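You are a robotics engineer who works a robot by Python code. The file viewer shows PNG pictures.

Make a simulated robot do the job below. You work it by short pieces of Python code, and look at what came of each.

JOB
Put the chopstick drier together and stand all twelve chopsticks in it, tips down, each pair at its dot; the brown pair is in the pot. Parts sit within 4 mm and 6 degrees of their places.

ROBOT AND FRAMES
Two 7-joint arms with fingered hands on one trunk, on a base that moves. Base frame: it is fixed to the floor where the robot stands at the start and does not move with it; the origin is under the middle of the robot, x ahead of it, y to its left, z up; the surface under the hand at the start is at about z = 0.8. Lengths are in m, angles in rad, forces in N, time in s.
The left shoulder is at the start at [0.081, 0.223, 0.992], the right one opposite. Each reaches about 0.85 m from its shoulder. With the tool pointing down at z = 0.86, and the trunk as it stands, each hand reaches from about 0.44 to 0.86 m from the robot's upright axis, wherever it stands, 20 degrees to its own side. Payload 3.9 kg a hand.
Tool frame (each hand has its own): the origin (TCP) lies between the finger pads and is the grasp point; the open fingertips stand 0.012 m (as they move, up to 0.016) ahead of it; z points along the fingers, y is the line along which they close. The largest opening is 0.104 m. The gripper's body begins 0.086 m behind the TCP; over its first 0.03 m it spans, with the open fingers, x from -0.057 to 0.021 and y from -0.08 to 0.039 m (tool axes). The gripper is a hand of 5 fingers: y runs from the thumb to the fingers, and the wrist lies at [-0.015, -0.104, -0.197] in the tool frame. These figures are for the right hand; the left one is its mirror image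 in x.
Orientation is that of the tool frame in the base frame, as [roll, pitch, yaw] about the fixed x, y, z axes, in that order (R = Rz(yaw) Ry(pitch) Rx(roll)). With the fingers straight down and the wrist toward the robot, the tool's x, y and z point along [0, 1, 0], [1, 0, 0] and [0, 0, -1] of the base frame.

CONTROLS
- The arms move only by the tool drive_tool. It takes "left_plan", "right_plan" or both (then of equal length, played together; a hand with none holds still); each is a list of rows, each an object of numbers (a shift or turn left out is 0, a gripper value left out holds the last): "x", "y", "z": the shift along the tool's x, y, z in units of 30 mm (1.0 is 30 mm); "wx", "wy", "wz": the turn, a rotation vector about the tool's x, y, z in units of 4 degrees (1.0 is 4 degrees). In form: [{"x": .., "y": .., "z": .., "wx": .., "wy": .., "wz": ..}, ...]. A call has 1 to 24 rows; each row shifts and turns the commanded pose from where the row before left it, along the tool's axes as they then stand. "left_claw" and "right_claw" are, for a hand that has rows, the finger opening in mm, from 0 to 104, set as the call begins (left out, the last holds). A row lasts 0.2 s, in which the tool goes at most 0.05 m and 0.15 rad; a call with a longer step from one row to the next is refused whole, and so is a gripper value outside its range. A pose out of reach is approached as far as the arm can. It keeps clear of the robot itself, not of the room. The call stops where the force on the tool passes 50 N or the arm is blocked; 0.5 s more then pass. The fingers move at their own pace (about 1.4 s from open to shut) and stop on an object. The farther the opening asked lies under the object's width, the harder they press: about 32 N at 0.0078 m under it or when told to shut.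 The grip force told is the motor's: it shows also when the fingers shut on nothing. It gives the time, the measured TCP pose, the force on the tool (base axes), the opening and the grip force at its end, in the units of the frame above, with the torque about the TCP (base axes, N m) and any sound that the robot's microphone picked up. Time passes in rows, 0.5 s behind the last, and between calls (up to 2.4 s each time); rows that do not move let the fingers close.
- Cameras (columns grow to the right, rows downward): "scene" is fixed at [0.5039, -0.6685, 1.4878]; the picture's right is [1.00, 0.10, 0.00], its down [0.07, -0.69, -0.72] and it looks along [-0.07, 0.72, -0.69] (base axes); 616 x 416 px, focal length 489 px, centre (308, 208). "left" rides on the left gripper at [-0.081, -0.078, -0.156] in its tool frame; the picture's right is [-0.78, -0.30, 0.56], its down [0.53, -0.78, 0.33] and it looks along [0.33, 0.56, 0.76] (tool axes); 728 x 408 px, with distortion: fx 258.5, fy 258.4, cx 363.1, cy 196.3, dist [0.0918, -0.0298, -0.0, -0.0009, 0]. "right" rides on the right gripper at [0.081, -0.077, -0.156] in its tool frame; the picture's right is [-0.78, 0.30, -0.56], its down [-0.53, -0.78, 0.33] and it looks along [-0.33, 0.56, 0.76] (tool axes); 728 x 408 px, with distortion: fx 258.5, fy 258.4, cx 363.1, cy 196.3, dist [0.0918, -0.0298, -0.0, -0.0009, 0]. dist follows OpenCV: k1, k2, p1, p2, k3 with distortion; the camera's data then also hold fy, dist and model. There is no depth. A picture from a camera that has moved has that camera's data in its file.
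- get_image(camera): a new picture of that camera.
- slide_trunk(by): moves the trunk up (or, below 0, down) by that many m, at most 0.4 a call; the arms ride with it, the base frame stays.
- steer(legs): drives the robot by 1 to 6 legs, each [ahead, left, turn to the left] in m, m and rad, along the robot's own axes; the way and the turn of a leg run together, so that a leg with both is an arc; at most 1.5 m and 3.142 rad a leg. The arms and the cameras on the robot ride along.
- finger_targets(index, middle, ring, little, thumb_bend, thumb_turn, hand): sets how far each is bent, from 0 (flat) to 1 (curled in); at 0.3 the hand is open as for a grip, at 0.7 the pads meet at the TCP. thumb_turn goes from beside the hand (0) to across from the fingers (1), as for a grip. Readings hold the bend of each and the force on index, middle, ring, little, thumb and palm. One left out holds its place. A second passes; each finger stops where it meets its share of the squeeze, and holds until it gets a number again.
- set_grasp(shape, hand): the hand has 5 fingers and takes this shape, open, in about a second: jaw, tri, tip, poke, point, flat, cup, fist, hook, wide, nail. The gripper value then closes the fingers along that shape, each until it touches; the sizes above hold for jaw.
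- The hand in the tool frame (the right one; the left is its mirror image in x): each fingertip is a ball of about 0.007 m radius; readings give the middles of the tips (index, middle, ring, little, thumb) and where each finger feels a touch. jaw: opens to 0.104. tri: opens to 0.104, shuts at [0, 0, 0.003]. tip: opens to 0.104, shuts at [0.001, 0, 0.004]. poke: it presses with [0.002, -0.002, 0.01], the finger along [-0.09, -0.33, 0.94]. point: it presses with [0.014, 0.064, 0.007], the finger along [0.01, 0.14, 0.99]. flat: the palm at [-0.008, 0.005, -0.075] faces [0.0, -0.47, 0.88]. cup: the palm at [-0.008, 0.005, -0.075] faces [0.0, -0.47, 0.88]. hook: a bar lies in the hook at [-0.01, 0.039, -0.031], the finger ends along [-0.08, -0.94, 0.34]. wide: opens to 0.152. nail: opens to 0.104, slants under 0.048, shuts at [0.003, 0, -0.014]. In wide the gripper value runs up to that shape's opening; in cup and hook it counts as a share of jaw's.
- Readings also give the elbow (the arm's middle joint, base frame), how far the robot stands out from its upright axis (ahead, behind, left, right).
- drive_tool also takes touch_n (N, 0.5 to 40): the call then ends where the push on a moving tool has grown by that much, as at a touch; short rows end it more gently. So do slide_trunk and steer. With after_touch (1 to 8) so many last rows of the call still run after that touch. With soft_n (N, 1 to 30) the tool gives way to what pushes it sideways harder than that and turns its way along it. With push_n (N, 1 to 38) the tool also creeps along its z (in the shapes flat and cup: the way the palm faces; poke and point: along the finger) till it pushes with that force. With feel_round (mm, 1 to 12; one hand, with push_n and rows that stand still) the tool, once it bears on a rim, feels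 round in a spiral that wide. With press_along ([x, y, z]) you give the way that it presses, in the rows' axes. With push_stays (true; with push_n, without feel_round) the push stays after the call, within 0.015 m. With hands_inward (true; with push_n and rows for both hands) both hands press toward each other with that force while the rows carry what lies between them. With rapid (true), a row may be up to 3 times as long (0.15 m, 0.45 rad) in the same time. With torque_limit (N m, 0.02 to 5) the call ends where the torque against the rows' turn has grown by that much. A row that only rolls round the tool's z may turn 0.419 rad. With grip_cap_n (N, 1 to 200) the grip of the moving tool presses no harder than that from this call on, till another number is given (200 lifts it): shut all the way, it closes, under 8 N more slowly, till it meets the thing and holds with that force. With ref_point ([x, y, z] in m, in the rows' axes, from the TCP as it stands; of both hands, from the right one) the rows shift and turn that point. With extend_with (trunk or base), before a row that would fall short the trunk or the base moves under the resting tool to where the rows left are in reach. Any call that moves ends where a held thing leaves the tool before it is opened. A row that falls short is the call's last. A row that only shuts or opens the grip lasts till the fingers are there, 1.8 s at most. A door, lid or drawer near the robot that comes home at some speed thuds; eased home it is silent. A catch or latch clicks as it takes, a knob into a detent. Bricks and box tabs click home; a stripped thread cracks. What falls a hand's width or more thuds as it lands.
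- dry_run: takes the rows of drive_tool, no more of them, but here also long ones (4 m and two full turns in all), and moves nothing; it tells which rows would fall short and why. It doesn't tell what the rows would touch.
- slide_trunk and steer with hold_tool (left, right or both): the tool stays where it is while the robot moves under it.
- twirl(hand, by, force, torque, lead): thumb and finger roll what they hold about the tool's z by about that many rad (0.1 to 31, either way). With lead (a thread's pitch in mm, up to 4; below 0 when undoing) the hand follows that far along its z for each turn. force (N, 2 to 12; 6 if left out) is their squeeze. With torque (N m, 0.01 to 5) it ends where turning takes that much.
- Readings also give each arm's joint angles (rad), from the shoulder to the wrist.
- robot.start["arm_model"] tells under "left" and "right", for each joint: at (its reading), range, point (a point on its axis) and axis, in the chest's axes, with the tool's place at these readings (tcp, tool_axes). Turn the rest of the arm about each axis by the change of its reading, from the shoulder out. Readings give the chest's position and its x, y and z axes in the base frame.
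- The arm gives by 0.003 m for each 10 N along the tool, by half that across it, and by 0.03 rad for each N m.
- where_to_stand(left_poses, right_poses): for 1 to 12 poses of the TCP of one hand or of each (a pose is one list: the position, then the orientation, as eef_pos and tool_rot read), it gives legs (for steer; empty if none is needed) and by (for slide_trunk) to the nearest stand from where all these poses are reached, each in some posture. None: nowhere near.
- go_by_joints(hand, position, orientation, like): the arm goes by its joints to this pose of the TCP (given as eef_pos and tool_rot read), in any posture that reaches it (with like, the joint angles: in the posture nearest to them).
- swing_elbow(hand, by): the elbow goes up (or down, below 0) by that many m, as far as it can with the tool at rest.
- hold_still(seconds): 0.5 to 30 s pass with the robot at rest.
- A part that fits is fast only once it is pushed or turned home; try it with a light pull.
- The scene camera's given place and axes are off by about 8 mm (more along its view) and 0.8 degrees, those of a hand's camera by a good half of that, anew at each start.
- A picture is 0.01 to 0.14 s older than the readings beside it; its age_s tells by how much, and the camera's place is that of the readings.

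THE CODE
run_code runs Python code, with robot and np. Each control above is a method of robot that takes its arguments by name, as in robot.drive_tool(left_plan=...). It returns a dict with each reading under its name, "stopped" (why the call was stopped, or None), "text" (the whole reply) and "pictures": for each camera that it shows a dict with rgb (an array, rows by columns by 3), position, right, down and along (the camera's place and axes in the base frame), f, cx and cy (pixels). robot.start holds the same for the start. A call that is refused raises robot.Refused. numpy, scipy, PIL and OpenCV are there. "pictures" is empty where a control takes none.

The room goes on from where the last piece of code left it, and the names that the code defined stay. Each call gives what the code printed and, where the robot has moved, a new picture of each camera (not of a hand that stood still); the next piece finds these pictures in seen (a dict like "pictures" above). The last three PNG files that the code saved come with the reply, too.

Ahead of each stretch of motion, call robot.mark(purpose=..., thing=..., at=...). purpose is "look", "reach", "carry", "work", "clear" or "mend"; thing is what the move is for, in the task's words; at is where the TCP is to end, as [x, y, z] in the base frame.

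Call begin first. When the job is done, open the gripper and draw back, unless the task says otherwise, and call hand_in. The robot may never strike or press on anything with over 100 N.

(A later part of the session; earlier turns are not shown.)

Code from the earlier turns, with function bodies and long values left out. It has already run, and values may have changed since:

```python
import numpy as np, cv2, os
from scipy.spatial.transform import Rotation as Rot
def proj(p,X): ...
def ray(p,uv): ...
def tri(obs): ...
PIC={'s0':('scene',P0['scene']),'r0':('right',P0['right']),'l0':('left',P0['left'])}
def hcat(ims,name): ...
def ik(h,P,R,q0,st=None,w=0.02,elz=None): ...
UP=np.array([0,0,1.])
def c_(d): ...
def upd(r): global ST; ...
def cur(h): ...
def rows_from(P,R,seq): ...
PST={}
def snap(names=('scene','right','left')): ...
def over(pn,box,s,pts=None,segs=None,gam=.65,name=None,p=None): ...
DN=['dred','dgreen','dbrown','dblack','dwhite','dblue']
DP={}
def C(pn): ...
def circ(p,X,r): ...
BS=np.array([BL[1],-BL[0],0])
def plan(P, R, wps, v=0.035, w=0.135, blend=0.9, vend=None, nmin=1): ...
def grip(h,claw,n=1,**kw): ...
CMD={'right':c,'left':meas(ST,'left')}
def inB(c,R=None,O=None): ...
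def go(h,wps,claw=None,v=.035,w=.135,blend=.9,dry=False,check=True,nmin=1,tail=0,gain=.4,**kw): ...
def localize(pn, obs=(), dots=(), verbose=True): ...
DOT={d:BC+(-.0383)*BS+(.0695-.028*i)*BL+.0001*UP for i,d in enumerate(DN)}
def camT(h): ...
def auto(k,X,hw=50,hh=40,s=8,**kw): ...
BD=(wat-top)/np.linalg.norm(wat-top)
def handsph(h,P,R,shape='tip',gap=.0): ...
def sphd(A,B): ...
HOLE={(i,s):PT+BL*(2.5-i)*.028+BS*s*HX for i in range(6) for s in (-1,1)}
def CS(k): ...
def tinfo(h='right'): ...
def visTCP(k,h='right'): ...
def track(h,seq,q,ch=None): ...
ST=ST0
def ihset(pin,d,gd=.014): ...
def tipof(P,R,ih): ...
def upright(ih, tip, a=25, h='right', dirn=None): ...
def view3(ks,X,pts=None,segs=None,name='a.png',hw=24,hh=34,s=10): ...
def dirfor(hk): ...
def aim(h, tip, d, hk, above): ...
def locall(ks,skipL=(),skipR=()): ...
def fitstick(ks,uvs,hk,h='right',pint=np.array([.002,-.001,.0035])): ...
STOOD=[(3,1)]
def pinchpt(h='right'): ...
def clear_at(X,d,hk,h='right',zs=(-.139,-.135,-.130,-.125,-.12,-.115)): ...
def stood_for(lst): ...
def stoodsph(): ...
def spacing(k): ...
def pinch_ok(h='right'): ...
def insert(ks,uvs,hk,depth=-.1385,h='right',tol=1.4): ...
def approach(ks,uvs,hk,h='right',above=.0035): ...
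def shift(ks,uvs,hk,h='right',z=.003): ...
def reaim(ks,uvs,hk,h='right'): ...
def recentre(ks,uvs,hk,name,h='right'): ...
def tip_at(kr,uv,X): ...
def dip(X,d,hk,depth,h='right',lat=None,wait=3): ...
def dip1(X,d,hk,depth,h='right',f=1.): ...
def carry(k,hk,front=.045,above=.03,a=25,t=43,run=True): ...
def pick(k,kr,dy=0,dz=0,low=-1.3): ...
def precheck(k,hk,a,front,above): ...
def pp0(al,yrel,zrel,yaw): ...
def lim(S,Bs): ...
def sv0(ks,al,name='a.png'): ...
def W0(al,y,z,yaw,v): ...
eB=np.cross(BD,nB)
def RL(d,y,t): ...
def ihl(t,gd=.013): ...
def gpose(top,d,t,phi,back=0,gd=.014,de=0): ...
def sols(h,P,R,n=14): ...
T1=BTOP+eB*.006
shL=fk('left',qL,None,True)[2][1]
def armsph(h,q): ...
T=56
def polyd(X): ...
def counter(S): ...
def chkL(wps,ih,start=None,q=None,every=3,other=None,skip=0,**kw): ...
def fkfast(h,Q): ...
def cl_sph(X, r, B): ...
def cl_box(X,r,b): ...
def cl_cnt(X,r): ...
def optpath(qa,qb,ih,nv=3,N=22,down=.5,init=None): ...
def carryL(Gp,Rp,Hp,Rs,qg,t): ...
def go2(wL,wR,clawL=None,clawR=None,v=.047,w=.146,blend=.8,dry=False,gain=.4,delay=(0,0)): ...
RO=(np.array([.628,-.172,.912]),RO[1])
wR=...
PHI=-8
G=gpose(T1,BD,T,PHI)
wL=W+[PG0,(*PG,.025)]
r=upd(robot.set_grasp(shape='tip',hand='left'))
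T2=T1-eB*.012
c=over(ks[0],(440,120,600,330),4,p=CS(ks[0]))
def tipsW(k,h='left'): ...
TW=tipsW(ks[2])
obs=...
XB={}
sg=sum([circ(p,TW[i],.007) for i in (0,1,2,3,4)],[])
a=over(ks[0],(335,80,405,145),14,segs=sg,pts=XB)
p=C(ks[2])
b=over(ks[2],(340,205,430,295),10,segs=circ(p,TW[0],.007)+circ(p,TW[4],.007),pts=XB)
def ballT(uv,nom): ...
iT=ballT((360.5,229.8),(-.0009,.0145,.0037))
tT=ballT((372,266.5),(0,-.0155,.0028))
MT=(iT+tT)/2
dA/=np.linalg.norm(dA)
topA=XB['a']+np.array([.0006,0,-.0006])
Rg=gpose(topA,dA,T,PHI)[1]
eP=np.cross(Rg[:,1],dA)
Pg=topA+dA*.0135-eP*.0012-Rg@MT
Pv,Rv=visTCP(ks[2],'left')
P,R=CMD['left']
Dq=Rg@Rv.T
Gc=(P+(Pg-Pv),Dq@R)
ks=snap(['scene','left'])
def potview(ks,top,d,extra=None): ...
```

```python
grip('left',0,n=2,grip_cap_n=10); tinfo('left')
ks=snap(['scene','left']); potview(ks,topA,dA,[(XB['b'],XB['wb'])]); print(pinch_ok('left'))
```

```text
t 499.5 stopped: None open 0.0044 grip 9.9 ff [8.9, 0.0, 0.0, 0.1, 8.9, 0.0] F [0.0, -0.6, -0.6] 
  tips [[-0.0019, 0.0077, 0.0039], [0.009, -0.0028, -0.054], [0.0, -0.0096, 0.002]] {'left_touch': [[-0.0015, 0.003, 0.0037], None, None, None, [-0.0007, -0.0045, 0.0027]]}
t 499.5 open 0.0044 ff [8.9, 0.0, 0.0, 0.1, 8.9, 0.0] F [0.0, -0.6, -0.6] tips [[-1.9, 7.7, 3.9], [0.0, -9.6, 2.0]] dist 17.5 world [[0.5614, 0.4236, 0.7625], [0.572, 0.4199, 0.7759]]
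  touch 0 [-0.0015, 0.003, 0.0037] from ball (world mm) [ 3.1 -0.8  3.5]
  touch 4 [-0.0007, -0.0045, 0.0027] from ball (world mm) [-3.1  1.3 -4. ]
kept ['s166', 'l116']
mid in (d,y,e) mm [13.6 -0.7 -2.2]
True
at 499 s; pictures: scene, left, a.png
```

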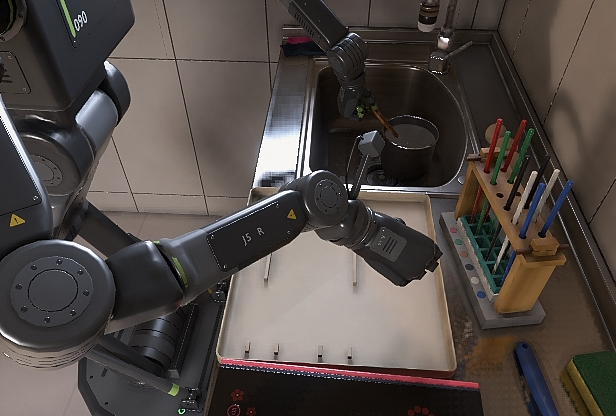

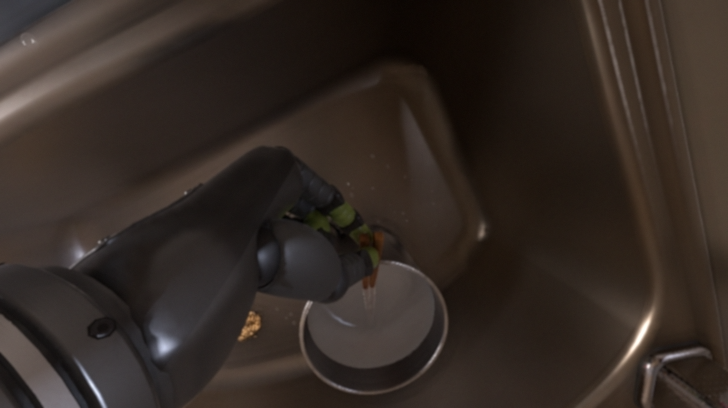

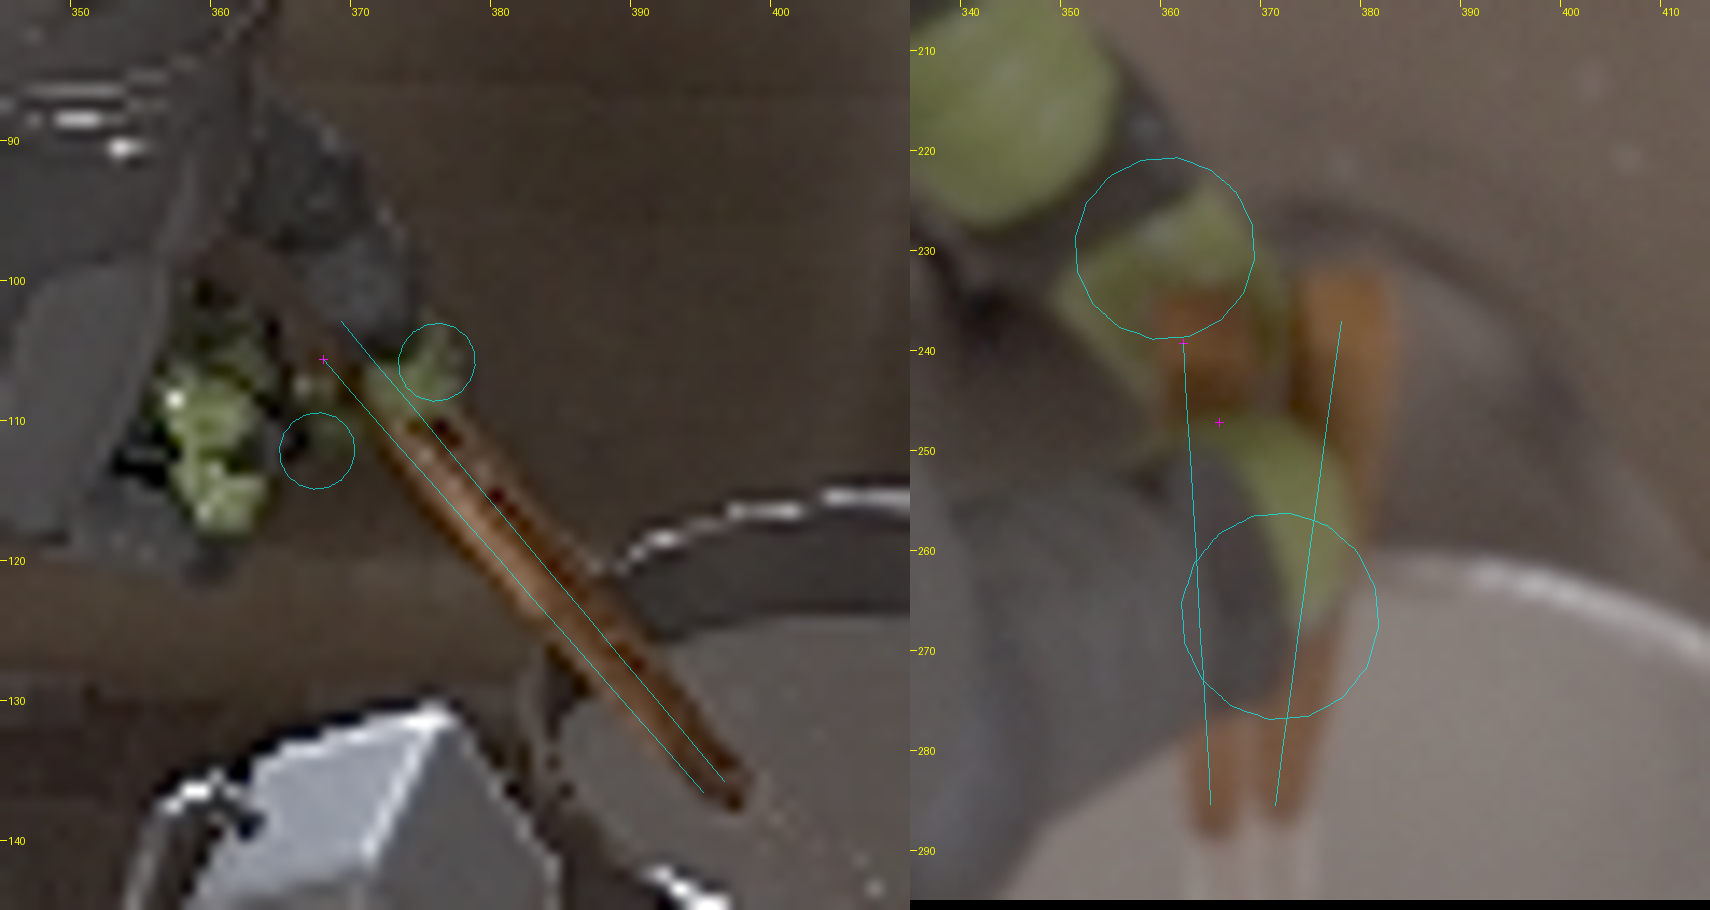

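```python
Pv,Rv=visTCP(ks[1],'left'); dh=Rv.T@dA; print(dh,np.degrees(np.arcsin(dh[2])))
ihA=ihset([.0005,-.0005,.002],dh,.0125); hk=(2,1)
def carryL(Gp,Rp,Hp,Rs,qg,ih,d,side=.006):
    e=np.cross(Rp[:,1],d)
    A0=(Gp-d*.006+e*side+UP*.004,Rp,.007); A=(Gp-d*.014+e*(side+.003)+UP*.022,Rp,.014); B=(Gp+np.array([-.04,0,.125]),Rp)
    qa=track('left',[A[:2],B],qg)[-1][0]; qb=ik('left',Hp,Rs,np.array([1.45,-.05,-.9,1.1,.6,-1.4,1.45]))[0]
    W,x=optpath(qa,qb,ih); return [A0,A,B]+W+[(Hp,Rs)]
for a_ in (-90,-80,-70): print(a_,[round(float(sphd(handsph('left',*upright(ihA,HOLE[hk]+UP*z,a_,'left'),gap=.017),stoodsph()))*1e3,1) for z in (-.13,-.125,-.12)])
Hp,Rs=upright(ihA,HOLE[hk]-BS*.075+UP*.025,-82,'left')
WL=carryL(*CMD['left'],Hp,Rs,np.array(ST['left_joint angles']),ihA,dA)
seqL,trL=chkL(WL,ihA,every=2,v=.047,w=.146,blend=.7)
go('left',WL+[upright(ihA,HOLE[hk]+UP*.024,-82,'left'),upright(ihA,HOLE[hk]-UP*.122,-82,'left')],v=.047,w=.146,blend=.7,dry=True)
```

```text
[0.5594 0.0018 0.8289] 55.985849483453855
-90 [-0.1, 4.9, 9.9]
-80 [-2.2, 2.6, 7.5]
-70 [-2.0, 2.2, 6.6]
cost 0.638
0 [0.564 0.417 0.769] tip [0.726 0.363 0.617] [ 1.    0.79 -1.65  1.26  0.87 -1.06 -2.17] el [0.27 0.44 1.13] e 0.000
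2 [0.557 0.413 0.786] tip [0.719 0.359 0.633] [ 1.02  0.83 -1.65  1.35  0.87 -1.11 -2.15] el [0.27 0.45 1.14] e 0.000
4 [0.54  0.415 0.842] tip [0.703 0.361 0.689] [ 1.09  0.96 -1.63  1.57  0.89 -1.23 -2.13] el [0.25 0.48 1.17] e 0.000
6 [0.529 0.399 0.899] tip [0.699 0.355 0.752] [ 1.17  1.02 -1.57  1.72  0.98 -1.37 -2.02] el [0.24 0.49 1.19] e 0.000
8 [0.538 0.354 0.917] tip [0.72  0.336 0.778] [ 1.19  0.93 -1.49  1.69  1.09 -1.43 -1.76] el [0.27 0.47 1.19] e 0.000
10 [0.543 0.305 0.938] tip [0.727 0.316 0.801] [ 1.2   0.83 -1.41  1.65  1.19 -1.49 -1.49] el [0.29 0.45 1.18] e 0.000
12 [0.551 0.255 0.961] tip [0.729 0.296 0.822] [ 1.22  0.74 -1.33  1.6   1.27 -1.51 -1.22] el [0.31 0.43 1.18] e 0.000
14 [0.563 0.208 0.986] tip [0.728 0.276 0.842] [ 1.25  0.65 -1.26  1.54  1.31 -1.51 -0.95] el [0.33 0.41 1.19] e 0.000
16 [0.576 0.163 1.012] tip [0.722 0.251 0.859] [ 1.27  0.57 -1.2   1.48  1.32 -1.48 -0.68] el [0.34 0.39 1.19] e 0.000
18 [0.591 0.119 1.04 ] tip [0.712 0.221 0.873] [ 1.29  0.5  -1.15  1.43  1.31 -1.44 -0.41] el [0.36 0.36 1.19] e 0.000
20 [0.605 0.076 1.068] tip [0.697 0.181 0.886] [ 1.31  0.43 -1.1   1.39  1.27 -1.4  -0.12] el [0.37 0.34 1.2 ] e 0.000
22 [0.619 0.035 1.098] tip [0.682 0.134 0.901] [ 1.34  0.36 -1.07  1.36  1.21 -1.37  0.19] el [0.38 0.32 1.2 ] e 0.000
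24 [ 0.635 -0.004  1.127] tip [0.67  0.082 0.917] [ 1.37  0.28 -1.04  1.32  1.12 -1.34  0.5 ] el [0.38 0.3  1.21] e 0.000
26 [ 0.654 -0.039  1.155] tip [0.666 0.025 0.935] [ 1.4   0.19 -1.03  1.27  1.   -1.33  0.82] el [0.39 0.27 1.22] e 0.000
28 [ 0.674 -0.071  1.184] tip [ 0.673 -0.034  0.957] [ 1.44  0.1  -1.02  1.2   0.87 -1.33  1.13] el [0.4  0.24 1.23] e 0.000
30 [ 0.693 -0.1    1.213] tip [ 0.691 -0.094  0.984] [ 1.48  0.   -1.02  1.12  0.72 -1.34  1.43] el [0.4  0.21 1.25] e 0.000
31 [ 0.697 -0.106  1.22 ] tip [ 0.697 -0.107  0.99 ] [ 1.49 -0.02 -1.02  1.1   0.69 -1.35  1.5 ] el [0.4  0.2  1.25] e 0.000
rows 32 maxstep 0.16 err 0.000 {'tap': 0.1, 'pot': 0.049, 'counter': 0.039, 'tray': 0.193, 'drier': 0.13, 'other': 0.136, 'stood': 0.098, 's_tap': 0.118, 's_counter': 0.034, 's_tray': 0.09, 's_drier': 0.03, 's_stood': 0.042, 's_other': 0.107, 's_pot': 0.013}
DRY 37 rows: every row is in reach
at 499 s; pictures: scene
```

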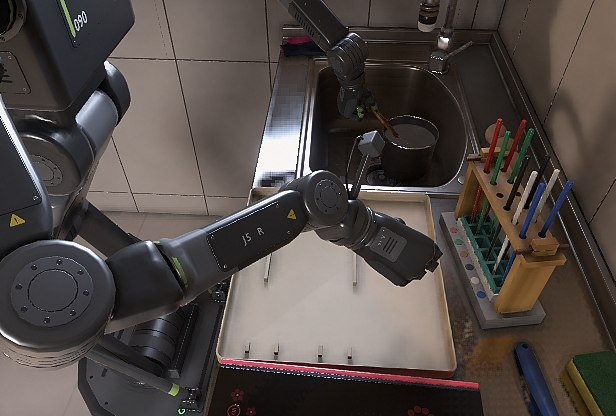

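```python
def part(h,seq,last=False):
    r=upd(robot.drive_tool(**{h+'_plan':rows_from(*CMD[h],seq)})); P2,R2=cur(h); Pc,Rc=seq[-1]
    CMD[h]=(P2,R2) if r['stopped'] else (Pc+.4*(P2-Pc),Rot.from_rotvec(.4*Rot.from_matrix(R2@Rc.T).as_rotvec()).as_matrix()@Rc)
    print('t %.1f'%r['time'],r['stopped'],P2,'err',((P2-Pc)*1e3).round(1),'F',r[h+'_force'],'ff',r[h+'_finger forces'],'q',np.round(r[h+'_joint angles'],2),[l for l in r['text'].split('\n') if any(s in l.lower() for s in ('sound','heard','click','thud','short','left the','slid'))]); return r
robot.mark(purpose='carry',thing='brown chopstick',at=(HOLE[hk]+UP*.107).tolist())
part('left',seqL[:8]); ks=snap(['scene','left']); tinfo('left')
Pv,Rv=visTCP(ks[1],'left'); sg=[(Pv+Rv@ihA[0],tipof(Pv,Rv,ihA))]
a=over(ks[0],(330,20,470,170),6,segs=sg); b=over(ks[1],(320,200,460,350),6,segs=sg,gam=.55); hcat([a,b],'a.png')
```

```text
t 501.8 None [0.5314 0.3785 0.91  ] err [-2.4  1.6  2.3] F [-0.2, -1.1, -0.8] ff [8.8, 0.0, 0.0, 0.0, 8.9, 0.0] q [ 1.19  0.98 -1.54  1.72  1.04 -1.4  -1.88] []
kept ['s167', 'l117']
t 501.8 open 0.0044 ff [8.8, 0.0, 0.0, 0.0, 8.9, 0.0] F [-0.2, -1.1, -0.8] tips [[-1.9, 7.7, 3.9], [0.0, -9.6, 2.0]] dist 17.5 world [[0.5282, 0.3806, 0.902], [0.5388, 0.381, 0.916]]
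  touch 0 [-0.0007, 0.003, 0.0036] from ball (world mm) [ 3.3 -0.4  3.5]
  touch 4 [-0.0005, -0.0037, 0.0029] from ball (world mm) [-3.4 -0.2 -4.9]
at 502 s; pictures: scene, left, a.png
```

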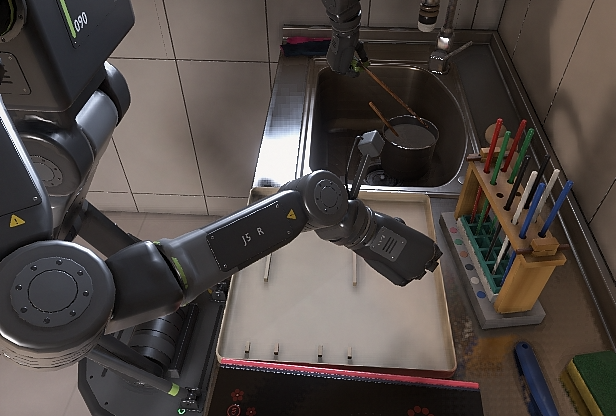

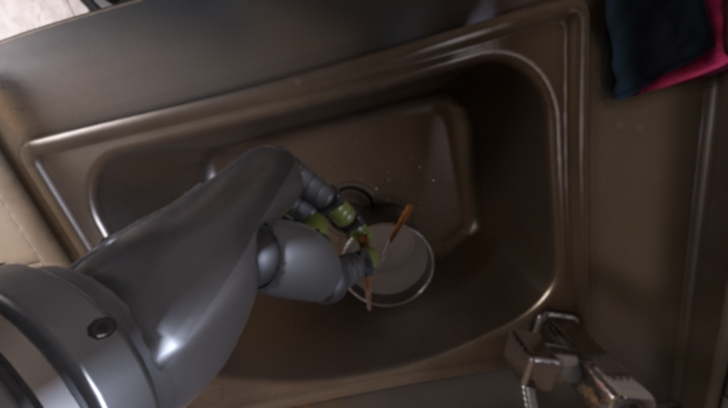

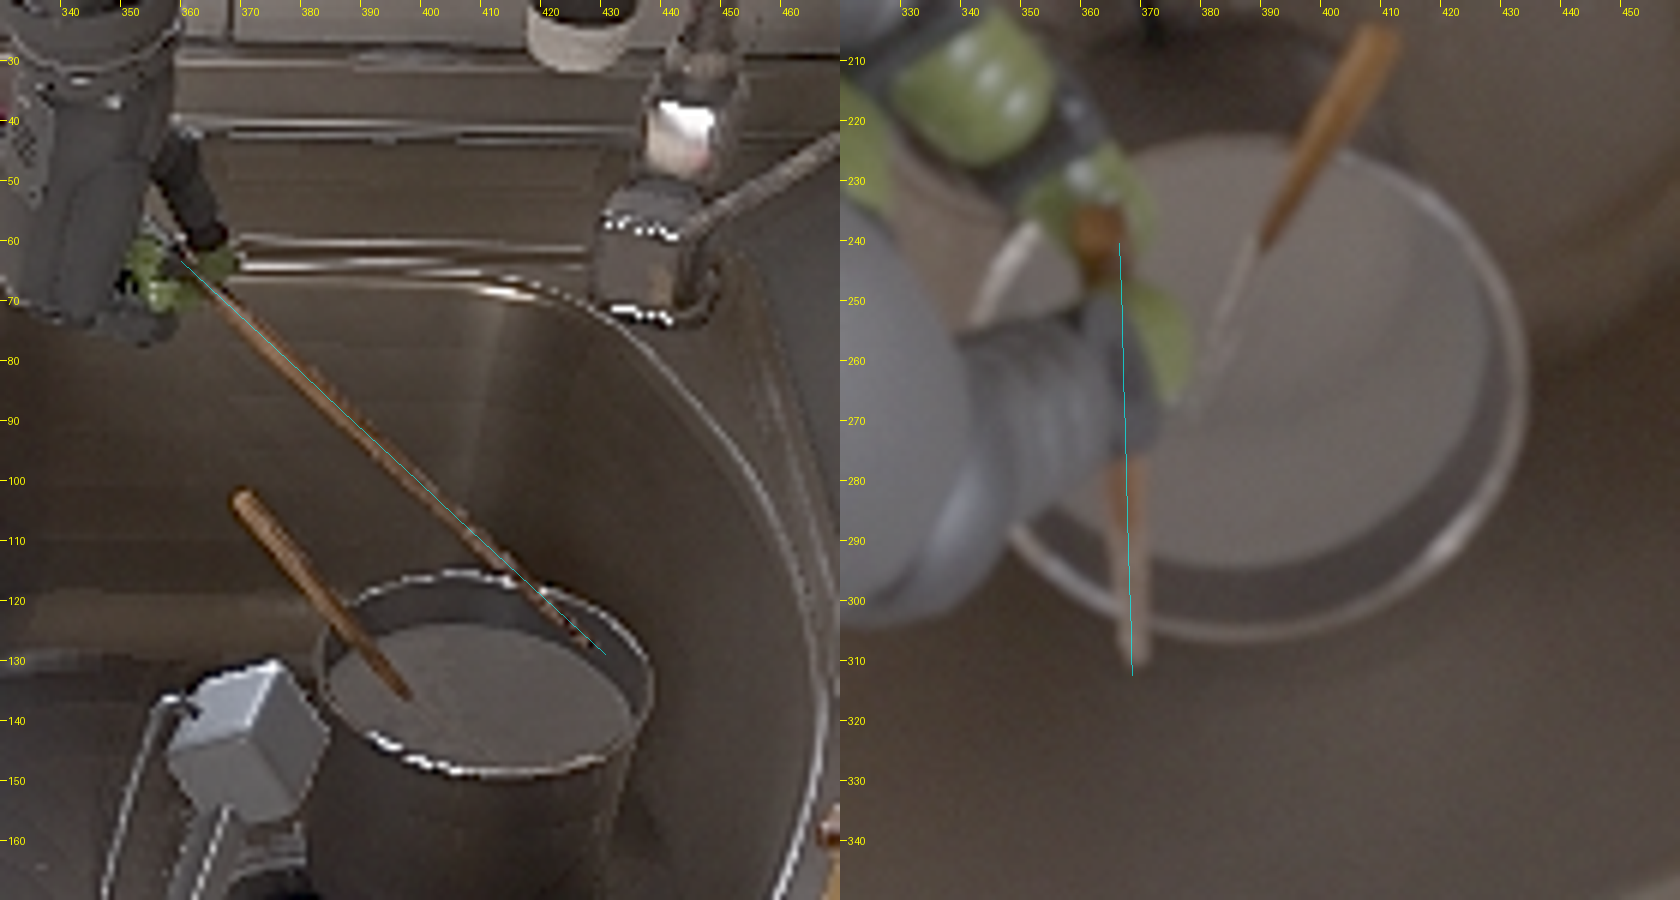

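```python
CMD['left']=seqL[7]
part('left',seqL[8:])
def lookL(hk,X,hw=24,hh=34,s=10):
    ks=snap(); tinfo('left'); locall(ks,STOOD+[hk],STOOD+[hk]); view3(ks,X,pts=HOLE,hw=hw,hh=hh,s=s); return ks
ks=lookL(hk,tipof(*cur('left'),ihA),hw=30,hh=40,s=8)
```

```text
t 507.7 None [ 0.6943 -0.1042  1.2229] err [-2.4  1.9  3.2] F [0.5, -0.1, 0.5] ff [8.7, 0.0, 0.0, 0.0, 8.7, 0.0] q [ 1.48 -0.   -1.01  1.14  0.69 -1.36  1.51] []
kept ['s168', 'r175', 'l118']
t 507.7 open 0.0032 ff [8.7, 0.0, 0.0, 0.0, 8.7, 0.0] F [0.5, -0.1, 0.5] tips [[-1.9, 7.7, 3.9], [-0.4, -9.4, 2.6]] dist 17.2 world [[0.7028, -0.1052, 1.2207], [0.686, -0.109, 1.221]]
  touch 0 [-0.0014, 0.0033, 0.004] from ball (world mm) [-4.3 -1.1 -0.4]
  touch 4 [-0.0009, -0.0051, 0.0029] from ball (world mm) [4.3 0.9 0. ]
r175 7 pose fix [ 1.5  0.4 -0.4 -0.7 -0.3 -1.7] res 3.3
Traceback (most recent call last):
  File "code177", line 15, in locall
    if k[0]=='l': loc2(k,holes=[x for x in HOLE if x not in list(skipL)+[(0,1),(0,-1)]],v=False)
                  ~~~~^^^^^^^^^^^^^^^^^^^^^^^^^^^^^^^^^^^^^^^^^^^^^^^^^^^^^^^^^^^^^^^^^^^^^^^^^^
  File "code112", line 23, in loc2
    localize(pn,obs,DN if dots is None else dots,verbose=(it==1))
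    ~~~~~~~~^^^^^^^^^^^^^^^^^^^^^^^^^^^^^^^^^^^^^^^^^^^^^^^^^^^^^
  File "code41", line 10, in localize
    r=least_squares(f,np.zeros(6),x_scale=.001,loss='soft_l1'); DP[pn]=r.x
  File "code41", line 9, in <lambda>
    f=lambda d:np.r_[np.concatenate([(proj(corr2(pn,None,d),X)[0]-uv)/s for X,uv,s in obs]),d/sd]
                     ~~~~~~~~~~~~~~^^^^^^^^^^^^^^^^^^^^^^^^^^^^^^^^^^^^^^^^^^^^^^^^^^^^^^^^
ValueError: need at least one array to concatenate
at 508 s; pictures: scene, left
```

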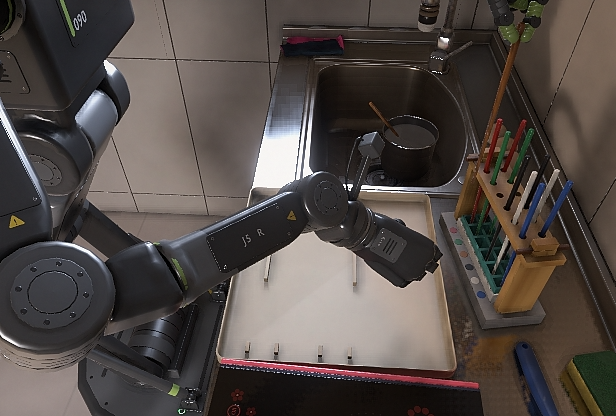

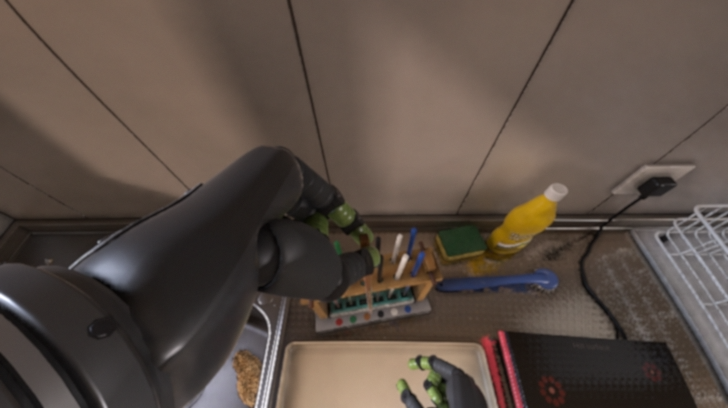

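```python
ks=['s168','r175','l118']
print(DN)
X=tipof(*cur('left'),ihA); view3(ks,X,pts=HOLE,hw=30,hh=40,s=8)
```

```text
['dred', 'dgreen', 'dbrown', 'dblack', 'dwhite', 'dblue']
s168 (442, 142, 502, 222)
r175 (171, 89, 231, 169)
l118 (338, 272, 398, 352)
at 508 s; pictures: a.png
```

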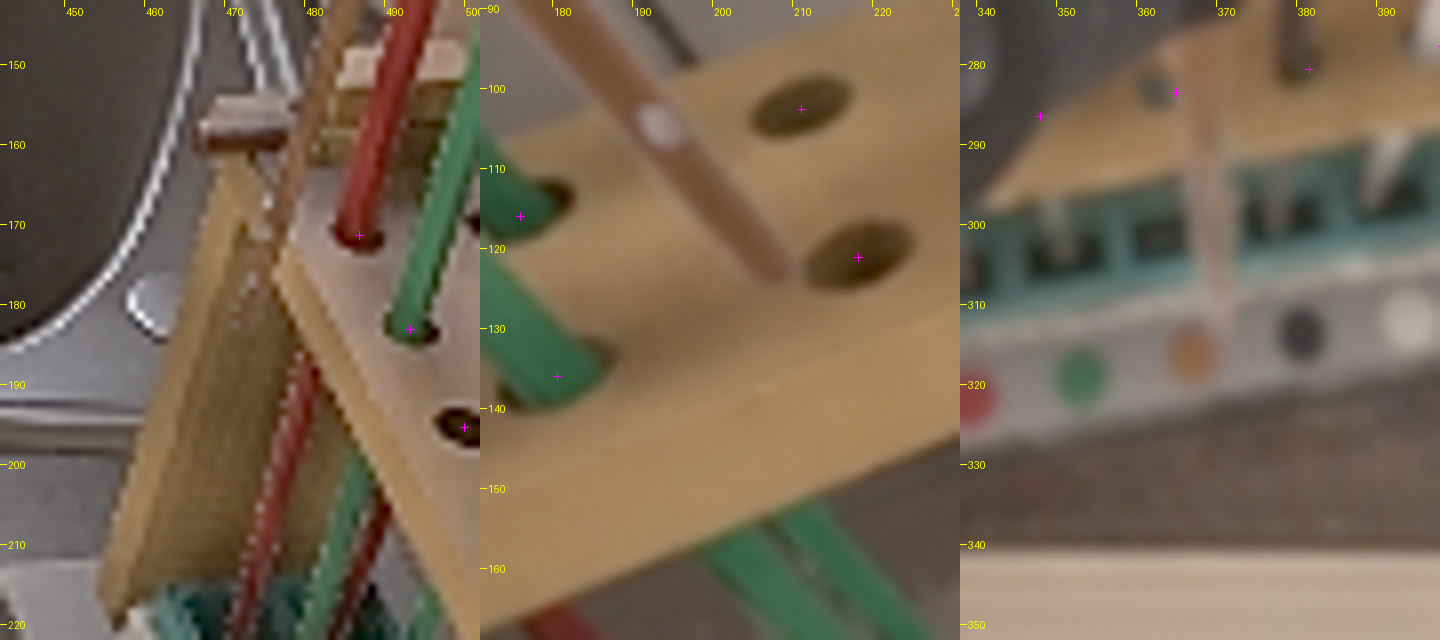

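```python
localize('l118',[(DOT[n],np.array(uv),.4) for n,uv in (('dred',(339.3,321.8)),('dgreen',(353,319)),('dbrown',(367,316.5)),('dblack',(380.8,313.8)),('dwhite',(394,311.3)))])
def diffv(k,k0,box,s=14,name='a.png',pts=None):
    p=dict(CS(k)); a=PIC[k][1]['rgb'].astype(float); b=PIC[k0][1]['rgb'].astype(float); p['rgb']=np.clip(128+(a-b*a.mean()/b.mean())*2.5,0,255).astype(np.uint8)
    hcat([over(k,box,s,p=CS(k),pts=pts),over(k,box,s,p=p,gam=1,pts=pts)],name)
X,res=tri([(CS('r175'),np.array((207.8,123.6))),(CS('l118'),np.array((370.5,313.5)))]); print(inB(X,O=HOLE[hk]),res,proj(CS('s168'),X))
diffv('s168','s167',(455,155,490,200),16,pts=dict(x=X))
```

```text
l118 5 pose fix [-2.   0.3 -0.3 -0.2 -2.2  0. ] res 0.9
[-79.6  -2.8  31.8] [-0.0634  0.06    0.2085 -0.0827] [[472.7047 183.5115]]
at 508 s; pictures: a.png
```

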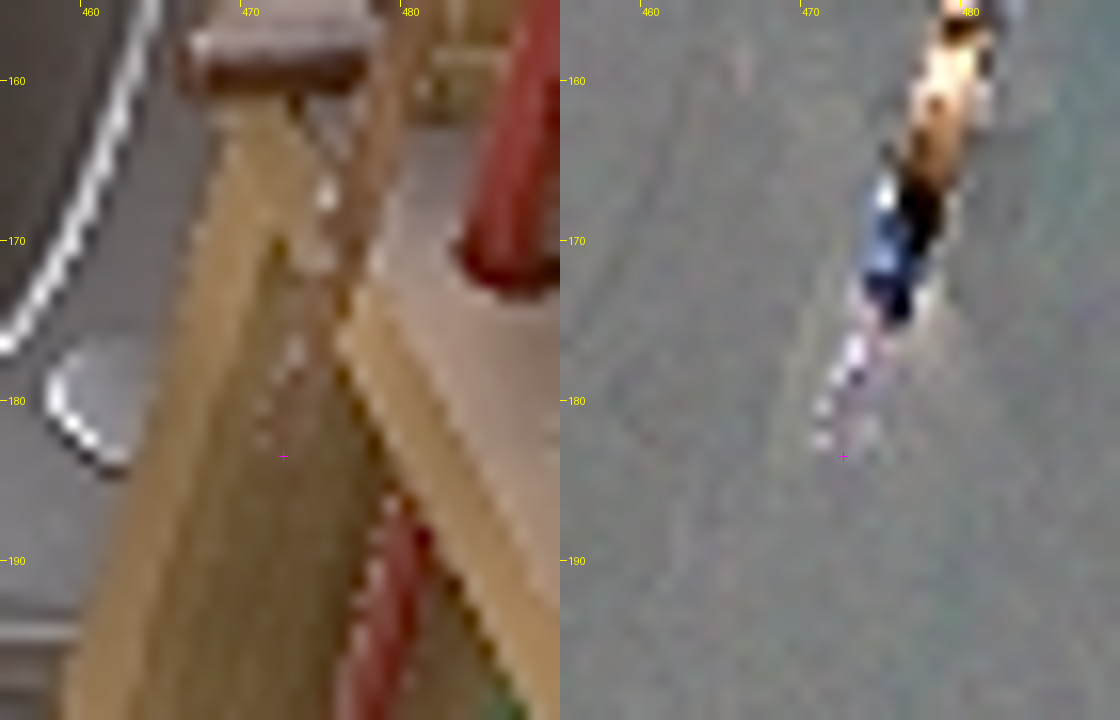

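```python
uvs=[(472.4,183.2),(207.8,123.6),(370.5,313.5)]
pinL=lambda: pinchpt('left')+np.array([.0012,.0005,-.001])
X,d,L=fitstick(ks,uvs,hk,h='left',pint=pinL())
def aimz(h,X,d,hk,above,turn):
    P,R=aim(h,X,d,hk,above); D=Rot.from_rotvec(-dirfor(hk)*np.radians(turn)).as_matrix(); return HOLE[hk]+D@(P-HOLE[hk]),D@R
qn=np.array(ST['left_joint angles'])
for turn in (-20,-12,-6,0,10,20,30):
    W=aimz('left',X,d,hk,.024,turn); wr=W[0]+W[1]@[.015,-.104,-.197]
    print(turn,'reach %.3f'%np.linalg.norm(wr-shL),track('left',plan(*CMD['left'],[W],.02,.05),qn)[-1][0].round(2),[lim(handsph('left',*aimz('left',X,d,hk,z,turn),gap=.017),stoodsph())[:2] for z in (-.125,-.121,-.118)])
```

```text
tip [-79.9  -2.8  32. ] res [ 0.2  0.2 -0.2  0.   0.3  0.1] pin [-76.6  -0.5 255. ] L 0.2230 in hand [ 0.553 -0.014  0.833] t 56.4
-20 reach 0.637 [ 1.67 -0.24 -0.79  0.18  1.08 -0.97  0.51] [(4.7, 46), (7.8, 46), (10.3, 46)]
-12 reach 0.626 [ 1.62 -0.19 -0.89  0.38  0.96 -1.    0.83] [(0.8, 46), (4.5, 46), (7.4, 46)]
-6 reach 0.621 [ 1.6  -0.17 -0.94  0.49  0.85 -1.04  1.03] [(0.0, 46), (4.0, 46), (6.9, 46)]
0 reach 0.618 [ 1.59 -0.17 -0.97  0.55  0.76 -1.09  1.21] [(-0.5, 45), (3.0, 45), (5.8, 45)]
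10 reach 0.617 [ 1.6  -0.2  -1.02  0.56  0.64 -1.16  1.44] [(-1.9, 45), (1.9, 45), (4.8, 45)]
20 reach 0.622 [ 1.63 -0.28 -1.05  0.47  0.55 -1.22  1.62] [(-2.2, 43), (1.1, 43), (3.7, 43)]
30 reach 0.634 [ 1.75 -0.38 -1.57  0.28  1.   -1.2   1.81] [(-2.2, 45), (1.7, 45), (4.7, 45)]
at 508 s; pictures: none, as the robot has not moved
```

```python
W0=aimz('left',X,d,hk,.024,-5); W=aimz('left',X,d,hk,.0035,-5)
go('left',[(*W0,.018),(*W,.006)],w=.04,blend=.45)
def lookL(hk,X,hw=14,hh=18,s=17):
    ks=snap(); tinfo('left'); locall([ks[1]],skipR=STOOD+[hk]); DP[ks[2]]=DP['l118'].copy(); view3(ks,X,pts=HOLE,hw=hw,hh=hh,s=s); return ks
ks=lookL(hk,HOLE[hk]+UP*.004)
over(ks[2],(320,300,440,360),10,name='b.png',pts={n:DOT[n] for n in DN})
```

```text
t 510.5 rows 9 stopped:  | at [ 0.7734 -0.0885  1.1944] err mm [0.1 0.8 1.8] deg [-0.05  0.06  0.04] F [-0.2, -0.8, -0.2] open 0.0032 ff [8.6, 0.0, 0.0, 0.0, 8.6, 0.0] q [ 1.63 -0.09 -1.29  0.59  1.1  -0.96  1.18] elbow [0.3933, 0.172, 1.2931]
kept ['s169', 'r176', 'l119']
t 510.5 open 0.0032 ff [8.6, 0.0, 0.0, 0.0, 8.6, 0.0] F [-0.2, -0.8, -0.2] tips [[-1.6, 6.8, 3.9], [-0.4, -9.4, 2.6]] dist 16.3 world [[0.7809, -0.0902, 1.1921], [0.7647, -0.0925, 1.1924]]
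  touch 0 [-0.0006, 0.0036, 0.0043] from ball (world mm) [-3.2 -0.2 -0.9]
  touch 4 [-0.0003, -0.0049, 0.0029] from ball (world mm) [ 4.4  1.  -0.3]
r176 7 pose fix [ 1.1  0.3 -0.4 -0.8 -0.2 -1.7] res 3.1
s169 (504, 174, 532, 210)
r176 (193, 80, 221, 116)
l119 (356, 296, 384, 332)
at 510 s; pictures: scene, left, a.png, b.png
```

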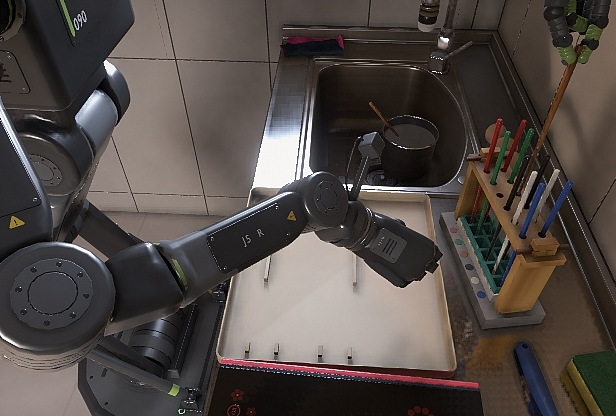

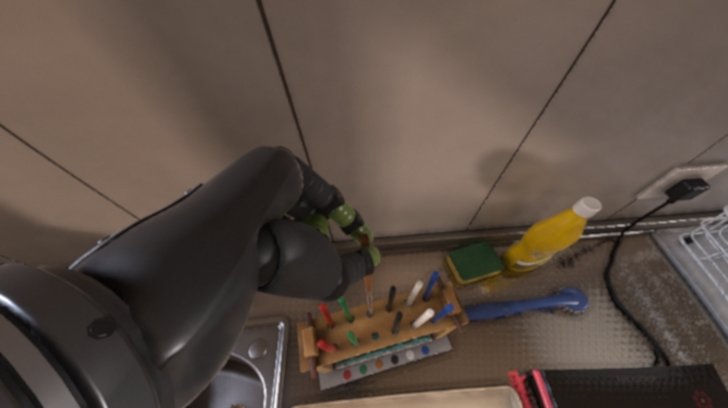

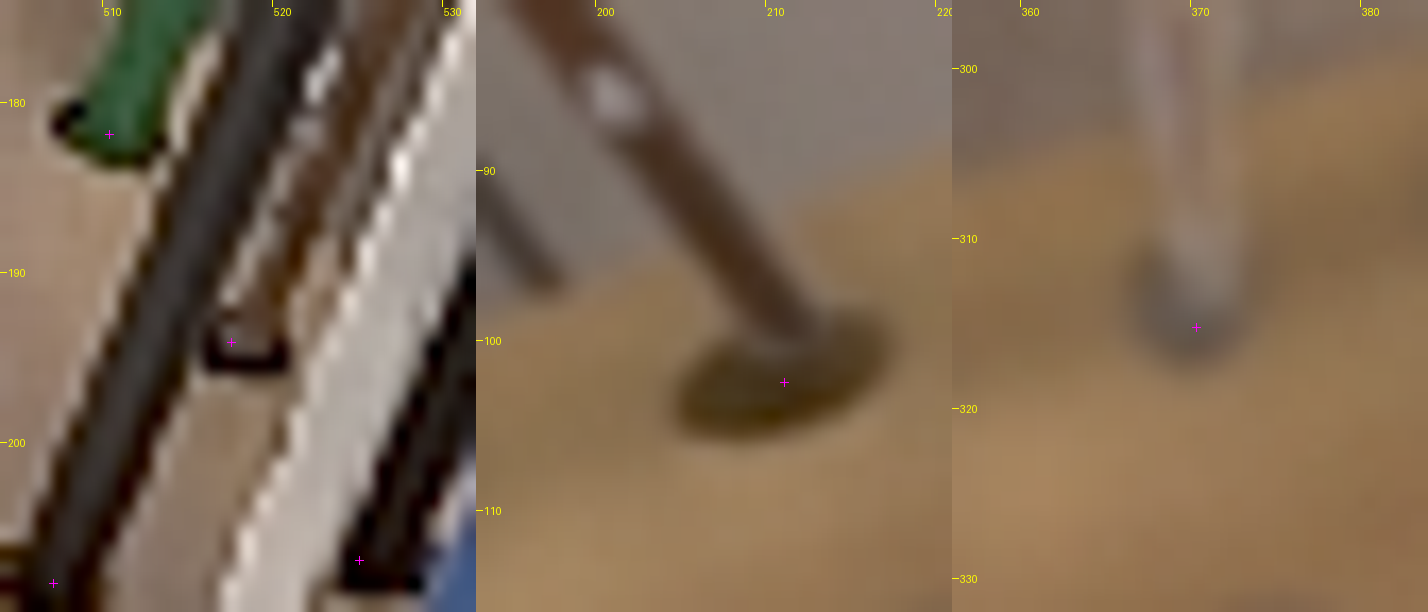

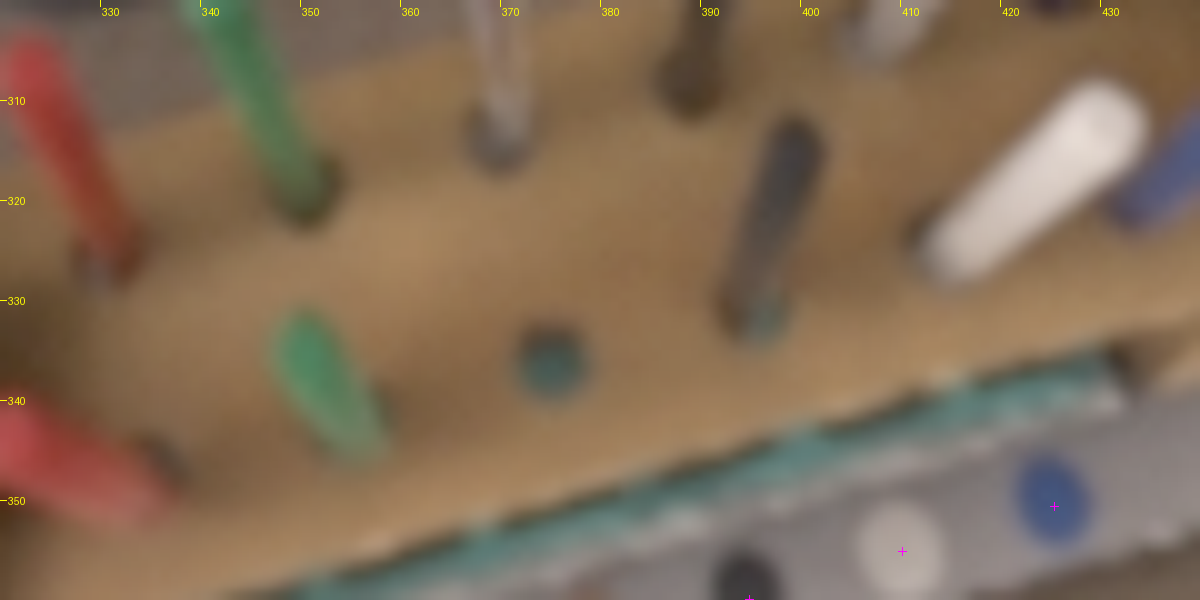

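```python
localize(ks[2],[(HOLE[(2,1)],np.array((370.1,314.0)),.3),(HOLE[(2,-1)],np.array((375.2,336.2)),.3),(DOT['dwhite'],np.array((410,354.8)),.4),(DOT['dblue'],np.array((425.3,350)),.4)])
uvs=[(518.3,193.7),(211.5,99.7),(370.8,312.5)]
X,d,L=fitstick(ks,uvs,hk,h='left',pint=pinL()); clear_at(X,d,hk,h='left',zs=(-.125,-.122,-.12,-.118))
assert np.linalg.norm((X-HOLE[hk])[:2])<.003
ks=dip1(X,d,hk,-.1195,h='left',f=.85)
```

```text
l119 4 pose fix [-1.  -0.2  0.7 -1.5 -2.8 -0.3] res 1.0
tip [ 1.  -1.3  1.5] res [ 0.6  0.3 -0.1  0.  -0.   0.5] pin [  2.2  -1.  225.3] L 0.2238 in hand [ 0.552 -0.008  0.834] t 56.5
{-0.125: 3.1, -0.122: 6.0, -0.12: 8.0, -0.118: 9.9}
t 511.6 rows 4 stopped:  | at [ 0.7709 -0.0897  1.184 ] err mm [-1.4 -1.7  0.2] deg [-0.03  0.04  0.02] F [0.8, 0.0, -0.1] open 0.0032 ff [8.6, 0.0, 0.0, 0.1, 8.6, 0.0] q [ 1.63 -0.07 -1.36  0.63  1.14 -0.94  1.22] elbow [0.3964, 0.1802, 1.2919]
t 513.9 rows 9 stopped:  | at [ 0.7737 -0.0897  1.0725] err mm [ 1.5 -1.5  0.2] deg [-0.06 -0.3   0.02] F [0.3, 0.4, 0.5] open 0.0032 ff [8.6, 0.1, 0.0, 0.0, 8.5, 0.1] q [ 1.46 -0.05 -1.45  0.65  1.06 -0.77  1.31] elbow [0.3921, 0.1861, 1.2377]
kept ['s170', 'r177', 'l120']
t 513.9 open 0.0032 ff [8.6, 0.1, 0.0, 0.0, 8.5, 0.1] F [0.3, 0.4, 0.5] tips [[-1.6, 6.8, 3.9], [-0.4, -9.4, 2.6]] dist 16.3 world [[0.7812, -0.0914, 1.0702], [0.765, -0.0937, 1.0705]]
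  touch 0 [-0.0003, 0.0028, 0.0045] from ball (world mm) [-4.1 -0.3 -1.2]
  touch 4 [-0.0011, -0.0041, 0.0021] from ball (world mm) [5.2 1.  0.8]
at 514 s; pictures: scene, left, a.png
```

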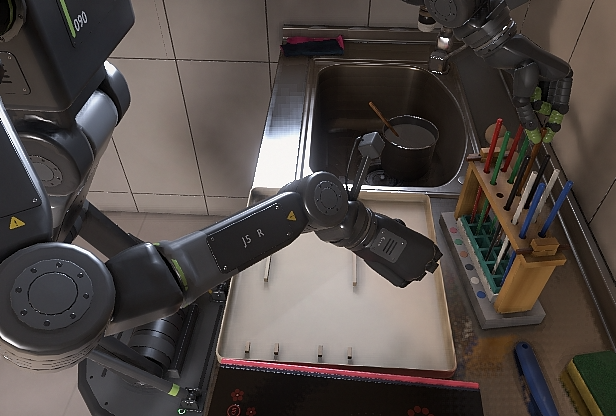

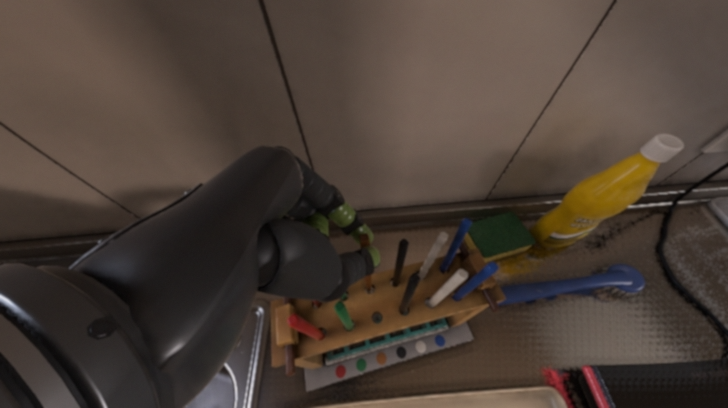

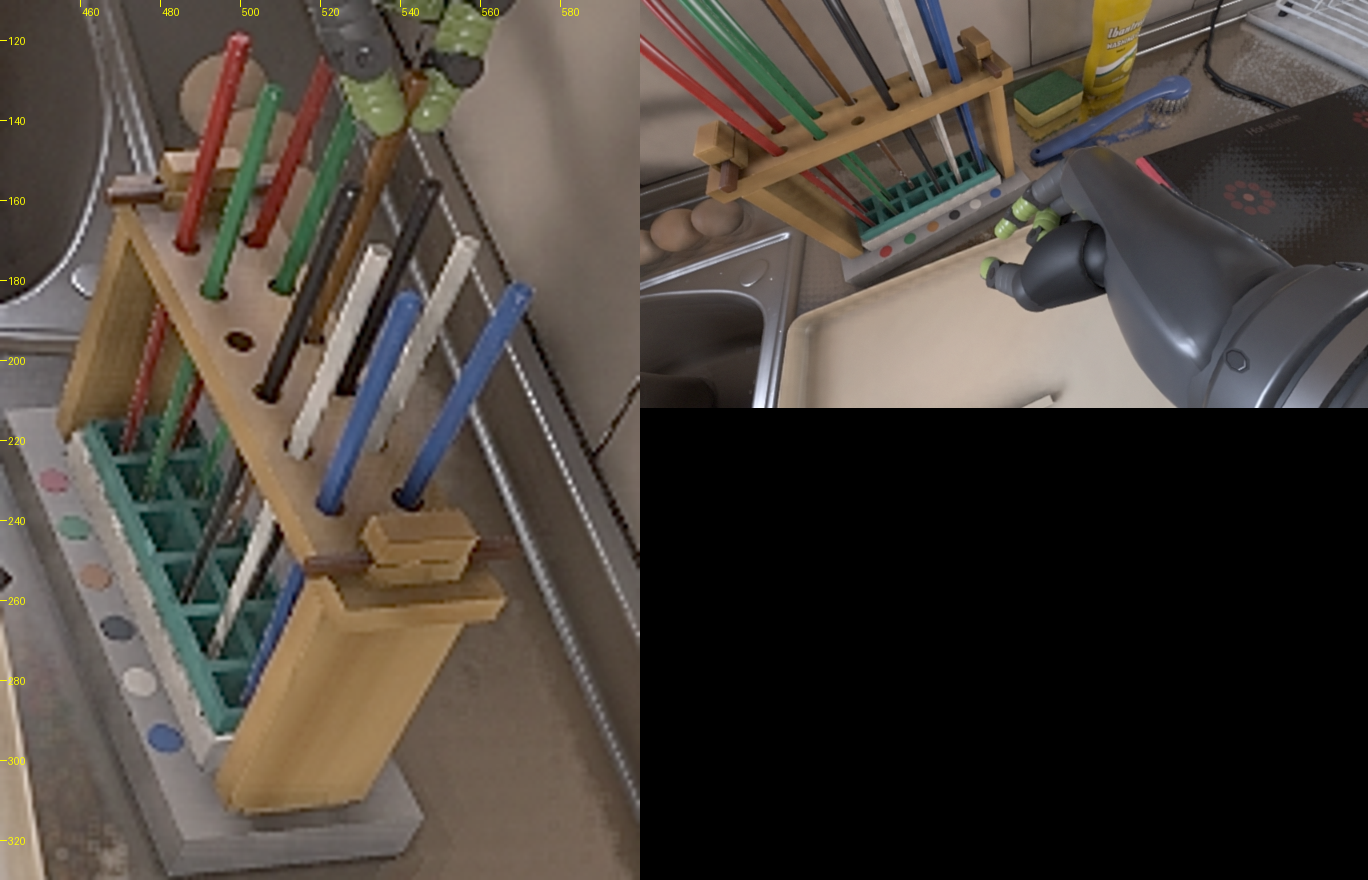

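```python
locall([ks[1]],skipR=STOOD+[hk])
Xc=HOLE[hk]+dirfor(hk)*.1195; Xg=HOLE[hk]+dirfor(hk)*.110
a=auto(ks[1],Xg,30,26,12,pts=dict(a=Xc,g=Xg))[0]; u,v=proj(CS(ks[0]),Xg)[0]; b=over(ks[0],(int(u-18),int(v-20),int(u+18),int(v+20)),16,p=CS(ks[0]),pts=dict(a=Xc,g=Xg)); hcat([a,b],'a.png')
tb,res=tri([(C('l117'),np.array((409.6,206.3))),(C('s167'),np.array((370.0,102.6)))]); wb,res2=tri([(C('l117'),np.array((390.3,241.3))),(C('s167'),np.array((397.4,135.6)))])
print(tb,res,wb,res2,XB['b'],XB['wb'])
pts=dict(b=XB['b'],w=XB['wb']); hcat([over('s170',(360,92,410,142),14,pts=pts),over('l117',(375,195,425,250),13,pts=pts)],'b.png')
for t_ in (56,60,64):
    for a_ in (-85,-70,-60,-50,-40):
        W=upright(ihl(t_,.015),HOLE[(2,-1)]+UP*.025,a_,'left'); wr=W[0]+W[1]@[.015,-.104,-.197]
        print(t_,a_,'reach %.3f'%np.linalg.norm(wr-shL),ik('left',*W,qn)[0].round(2),[lim(handsph('left',*upright(ihl(t_,.015),HOLE[(2,-1)]+UP*z,a_,'left'),gap=.017),stood_for(STOOD+[hk]))[:2] for z in (-.125,-.12)])
```

```text
r177 7 pose fix [ 1.   0.2 -0.3 -0.7 -0.1 -1.6] res 3.3
r177 (239, 157, 299, 209) 12
[0.5575 0.4314 0.7785] [ 0.1047  0.2591 -0.5484  0.1986] [0.6382 0.4008 0.7026] [-0.0253 -0.0579  0.0943 -0.0445] [0.5574 0.4326 0.7771] [0.6365 0.4016 0.701 ]
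56 -85 reach 0.593 [ 1.53 -0.07 -0.98  0.84  0.76 -1.19  1.28] [(-3.6, 19), (0.1, 19)]
56 -70 reach 0.592 [ 1.55 -0.12 -1.04  0.85  0.6  -1.32  1.6 ] [(-1.3, 19), (1.8, 19)]
56 -60 reach 0.599 [ 1.58 -0.19 -1.08  0.78  0.52 -1.4   1.77] [(0.5, 43), (3.6, 19)]
56 -50 reach 0.611 [ 1.62 -0.28 -1.11  0.65  0.48 -1.47  1.91] [(3.7, 19), (5.9, 19)]
56 -40 reach 0.629 [ 1.76 -0.38 -1.5   0.43  0.83 -1.44  2.09] [(2.8, 19), (5.2, 19)]
60 -85 reach 0.602 [ 1.57 -0.11 -0.99  0.75  0.76 -1.22  1.23] [(-3.5, 19), (0.1, 19)]
60 -70 reach 0.603 [ 1.59 -0.17 -1.05  0.74  0.62 -1.34  1.54] [(-1.2, 19), (1.8, 19)]
60 -60 reach 0.611 [ 1.62 -0.24 -1.09  0.65  0.56 -1.41  1.7 ] [(1.0, 19), (3.7, 19)]
60 -50 reach 0.624 [ 1.67 -0.36 -1.12  0.46  0.52 -1.44  1.82] [(3.7, 19), (6.0, 19)]
60 -40 reach 0.641 [ 1.78 -0.38 -1.55  0.42  0.92 -1.44  2.04] [(2.8, 19), (5.1, 19)]
64 -85 reach 0.611 [ 1.61 -0.16 -1.    0.65  0.76 -1.25  1.17] [(-3.5, 19), (0.2, 19)]
64 -70 reach 0.614 [ 1.64 -0.23 -1.06  0.61  0.64 -1.35  1.46] [(-1.2, 19), (1.9, 19)]
64 -60 reach 0.623 [ 1.68 -0.32 -1.09  0.47  0.59 -1.39  1.61] [(1.1, 19), (3.7, 19)]
64 -50 reach 0.637 [ 1.78 -0.38 -1.51  0.36  0.96 -1.38  1.81] [(3.8, 19), (6.1, 19)]
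64 -40 reach 0.654 [ 1.79 -0.38 -1.55  0.4   0.96 -1.46  1.99] [(2.7, 19), (5.1, 19)]
at 514 s; pictures: a.png, b.png
```

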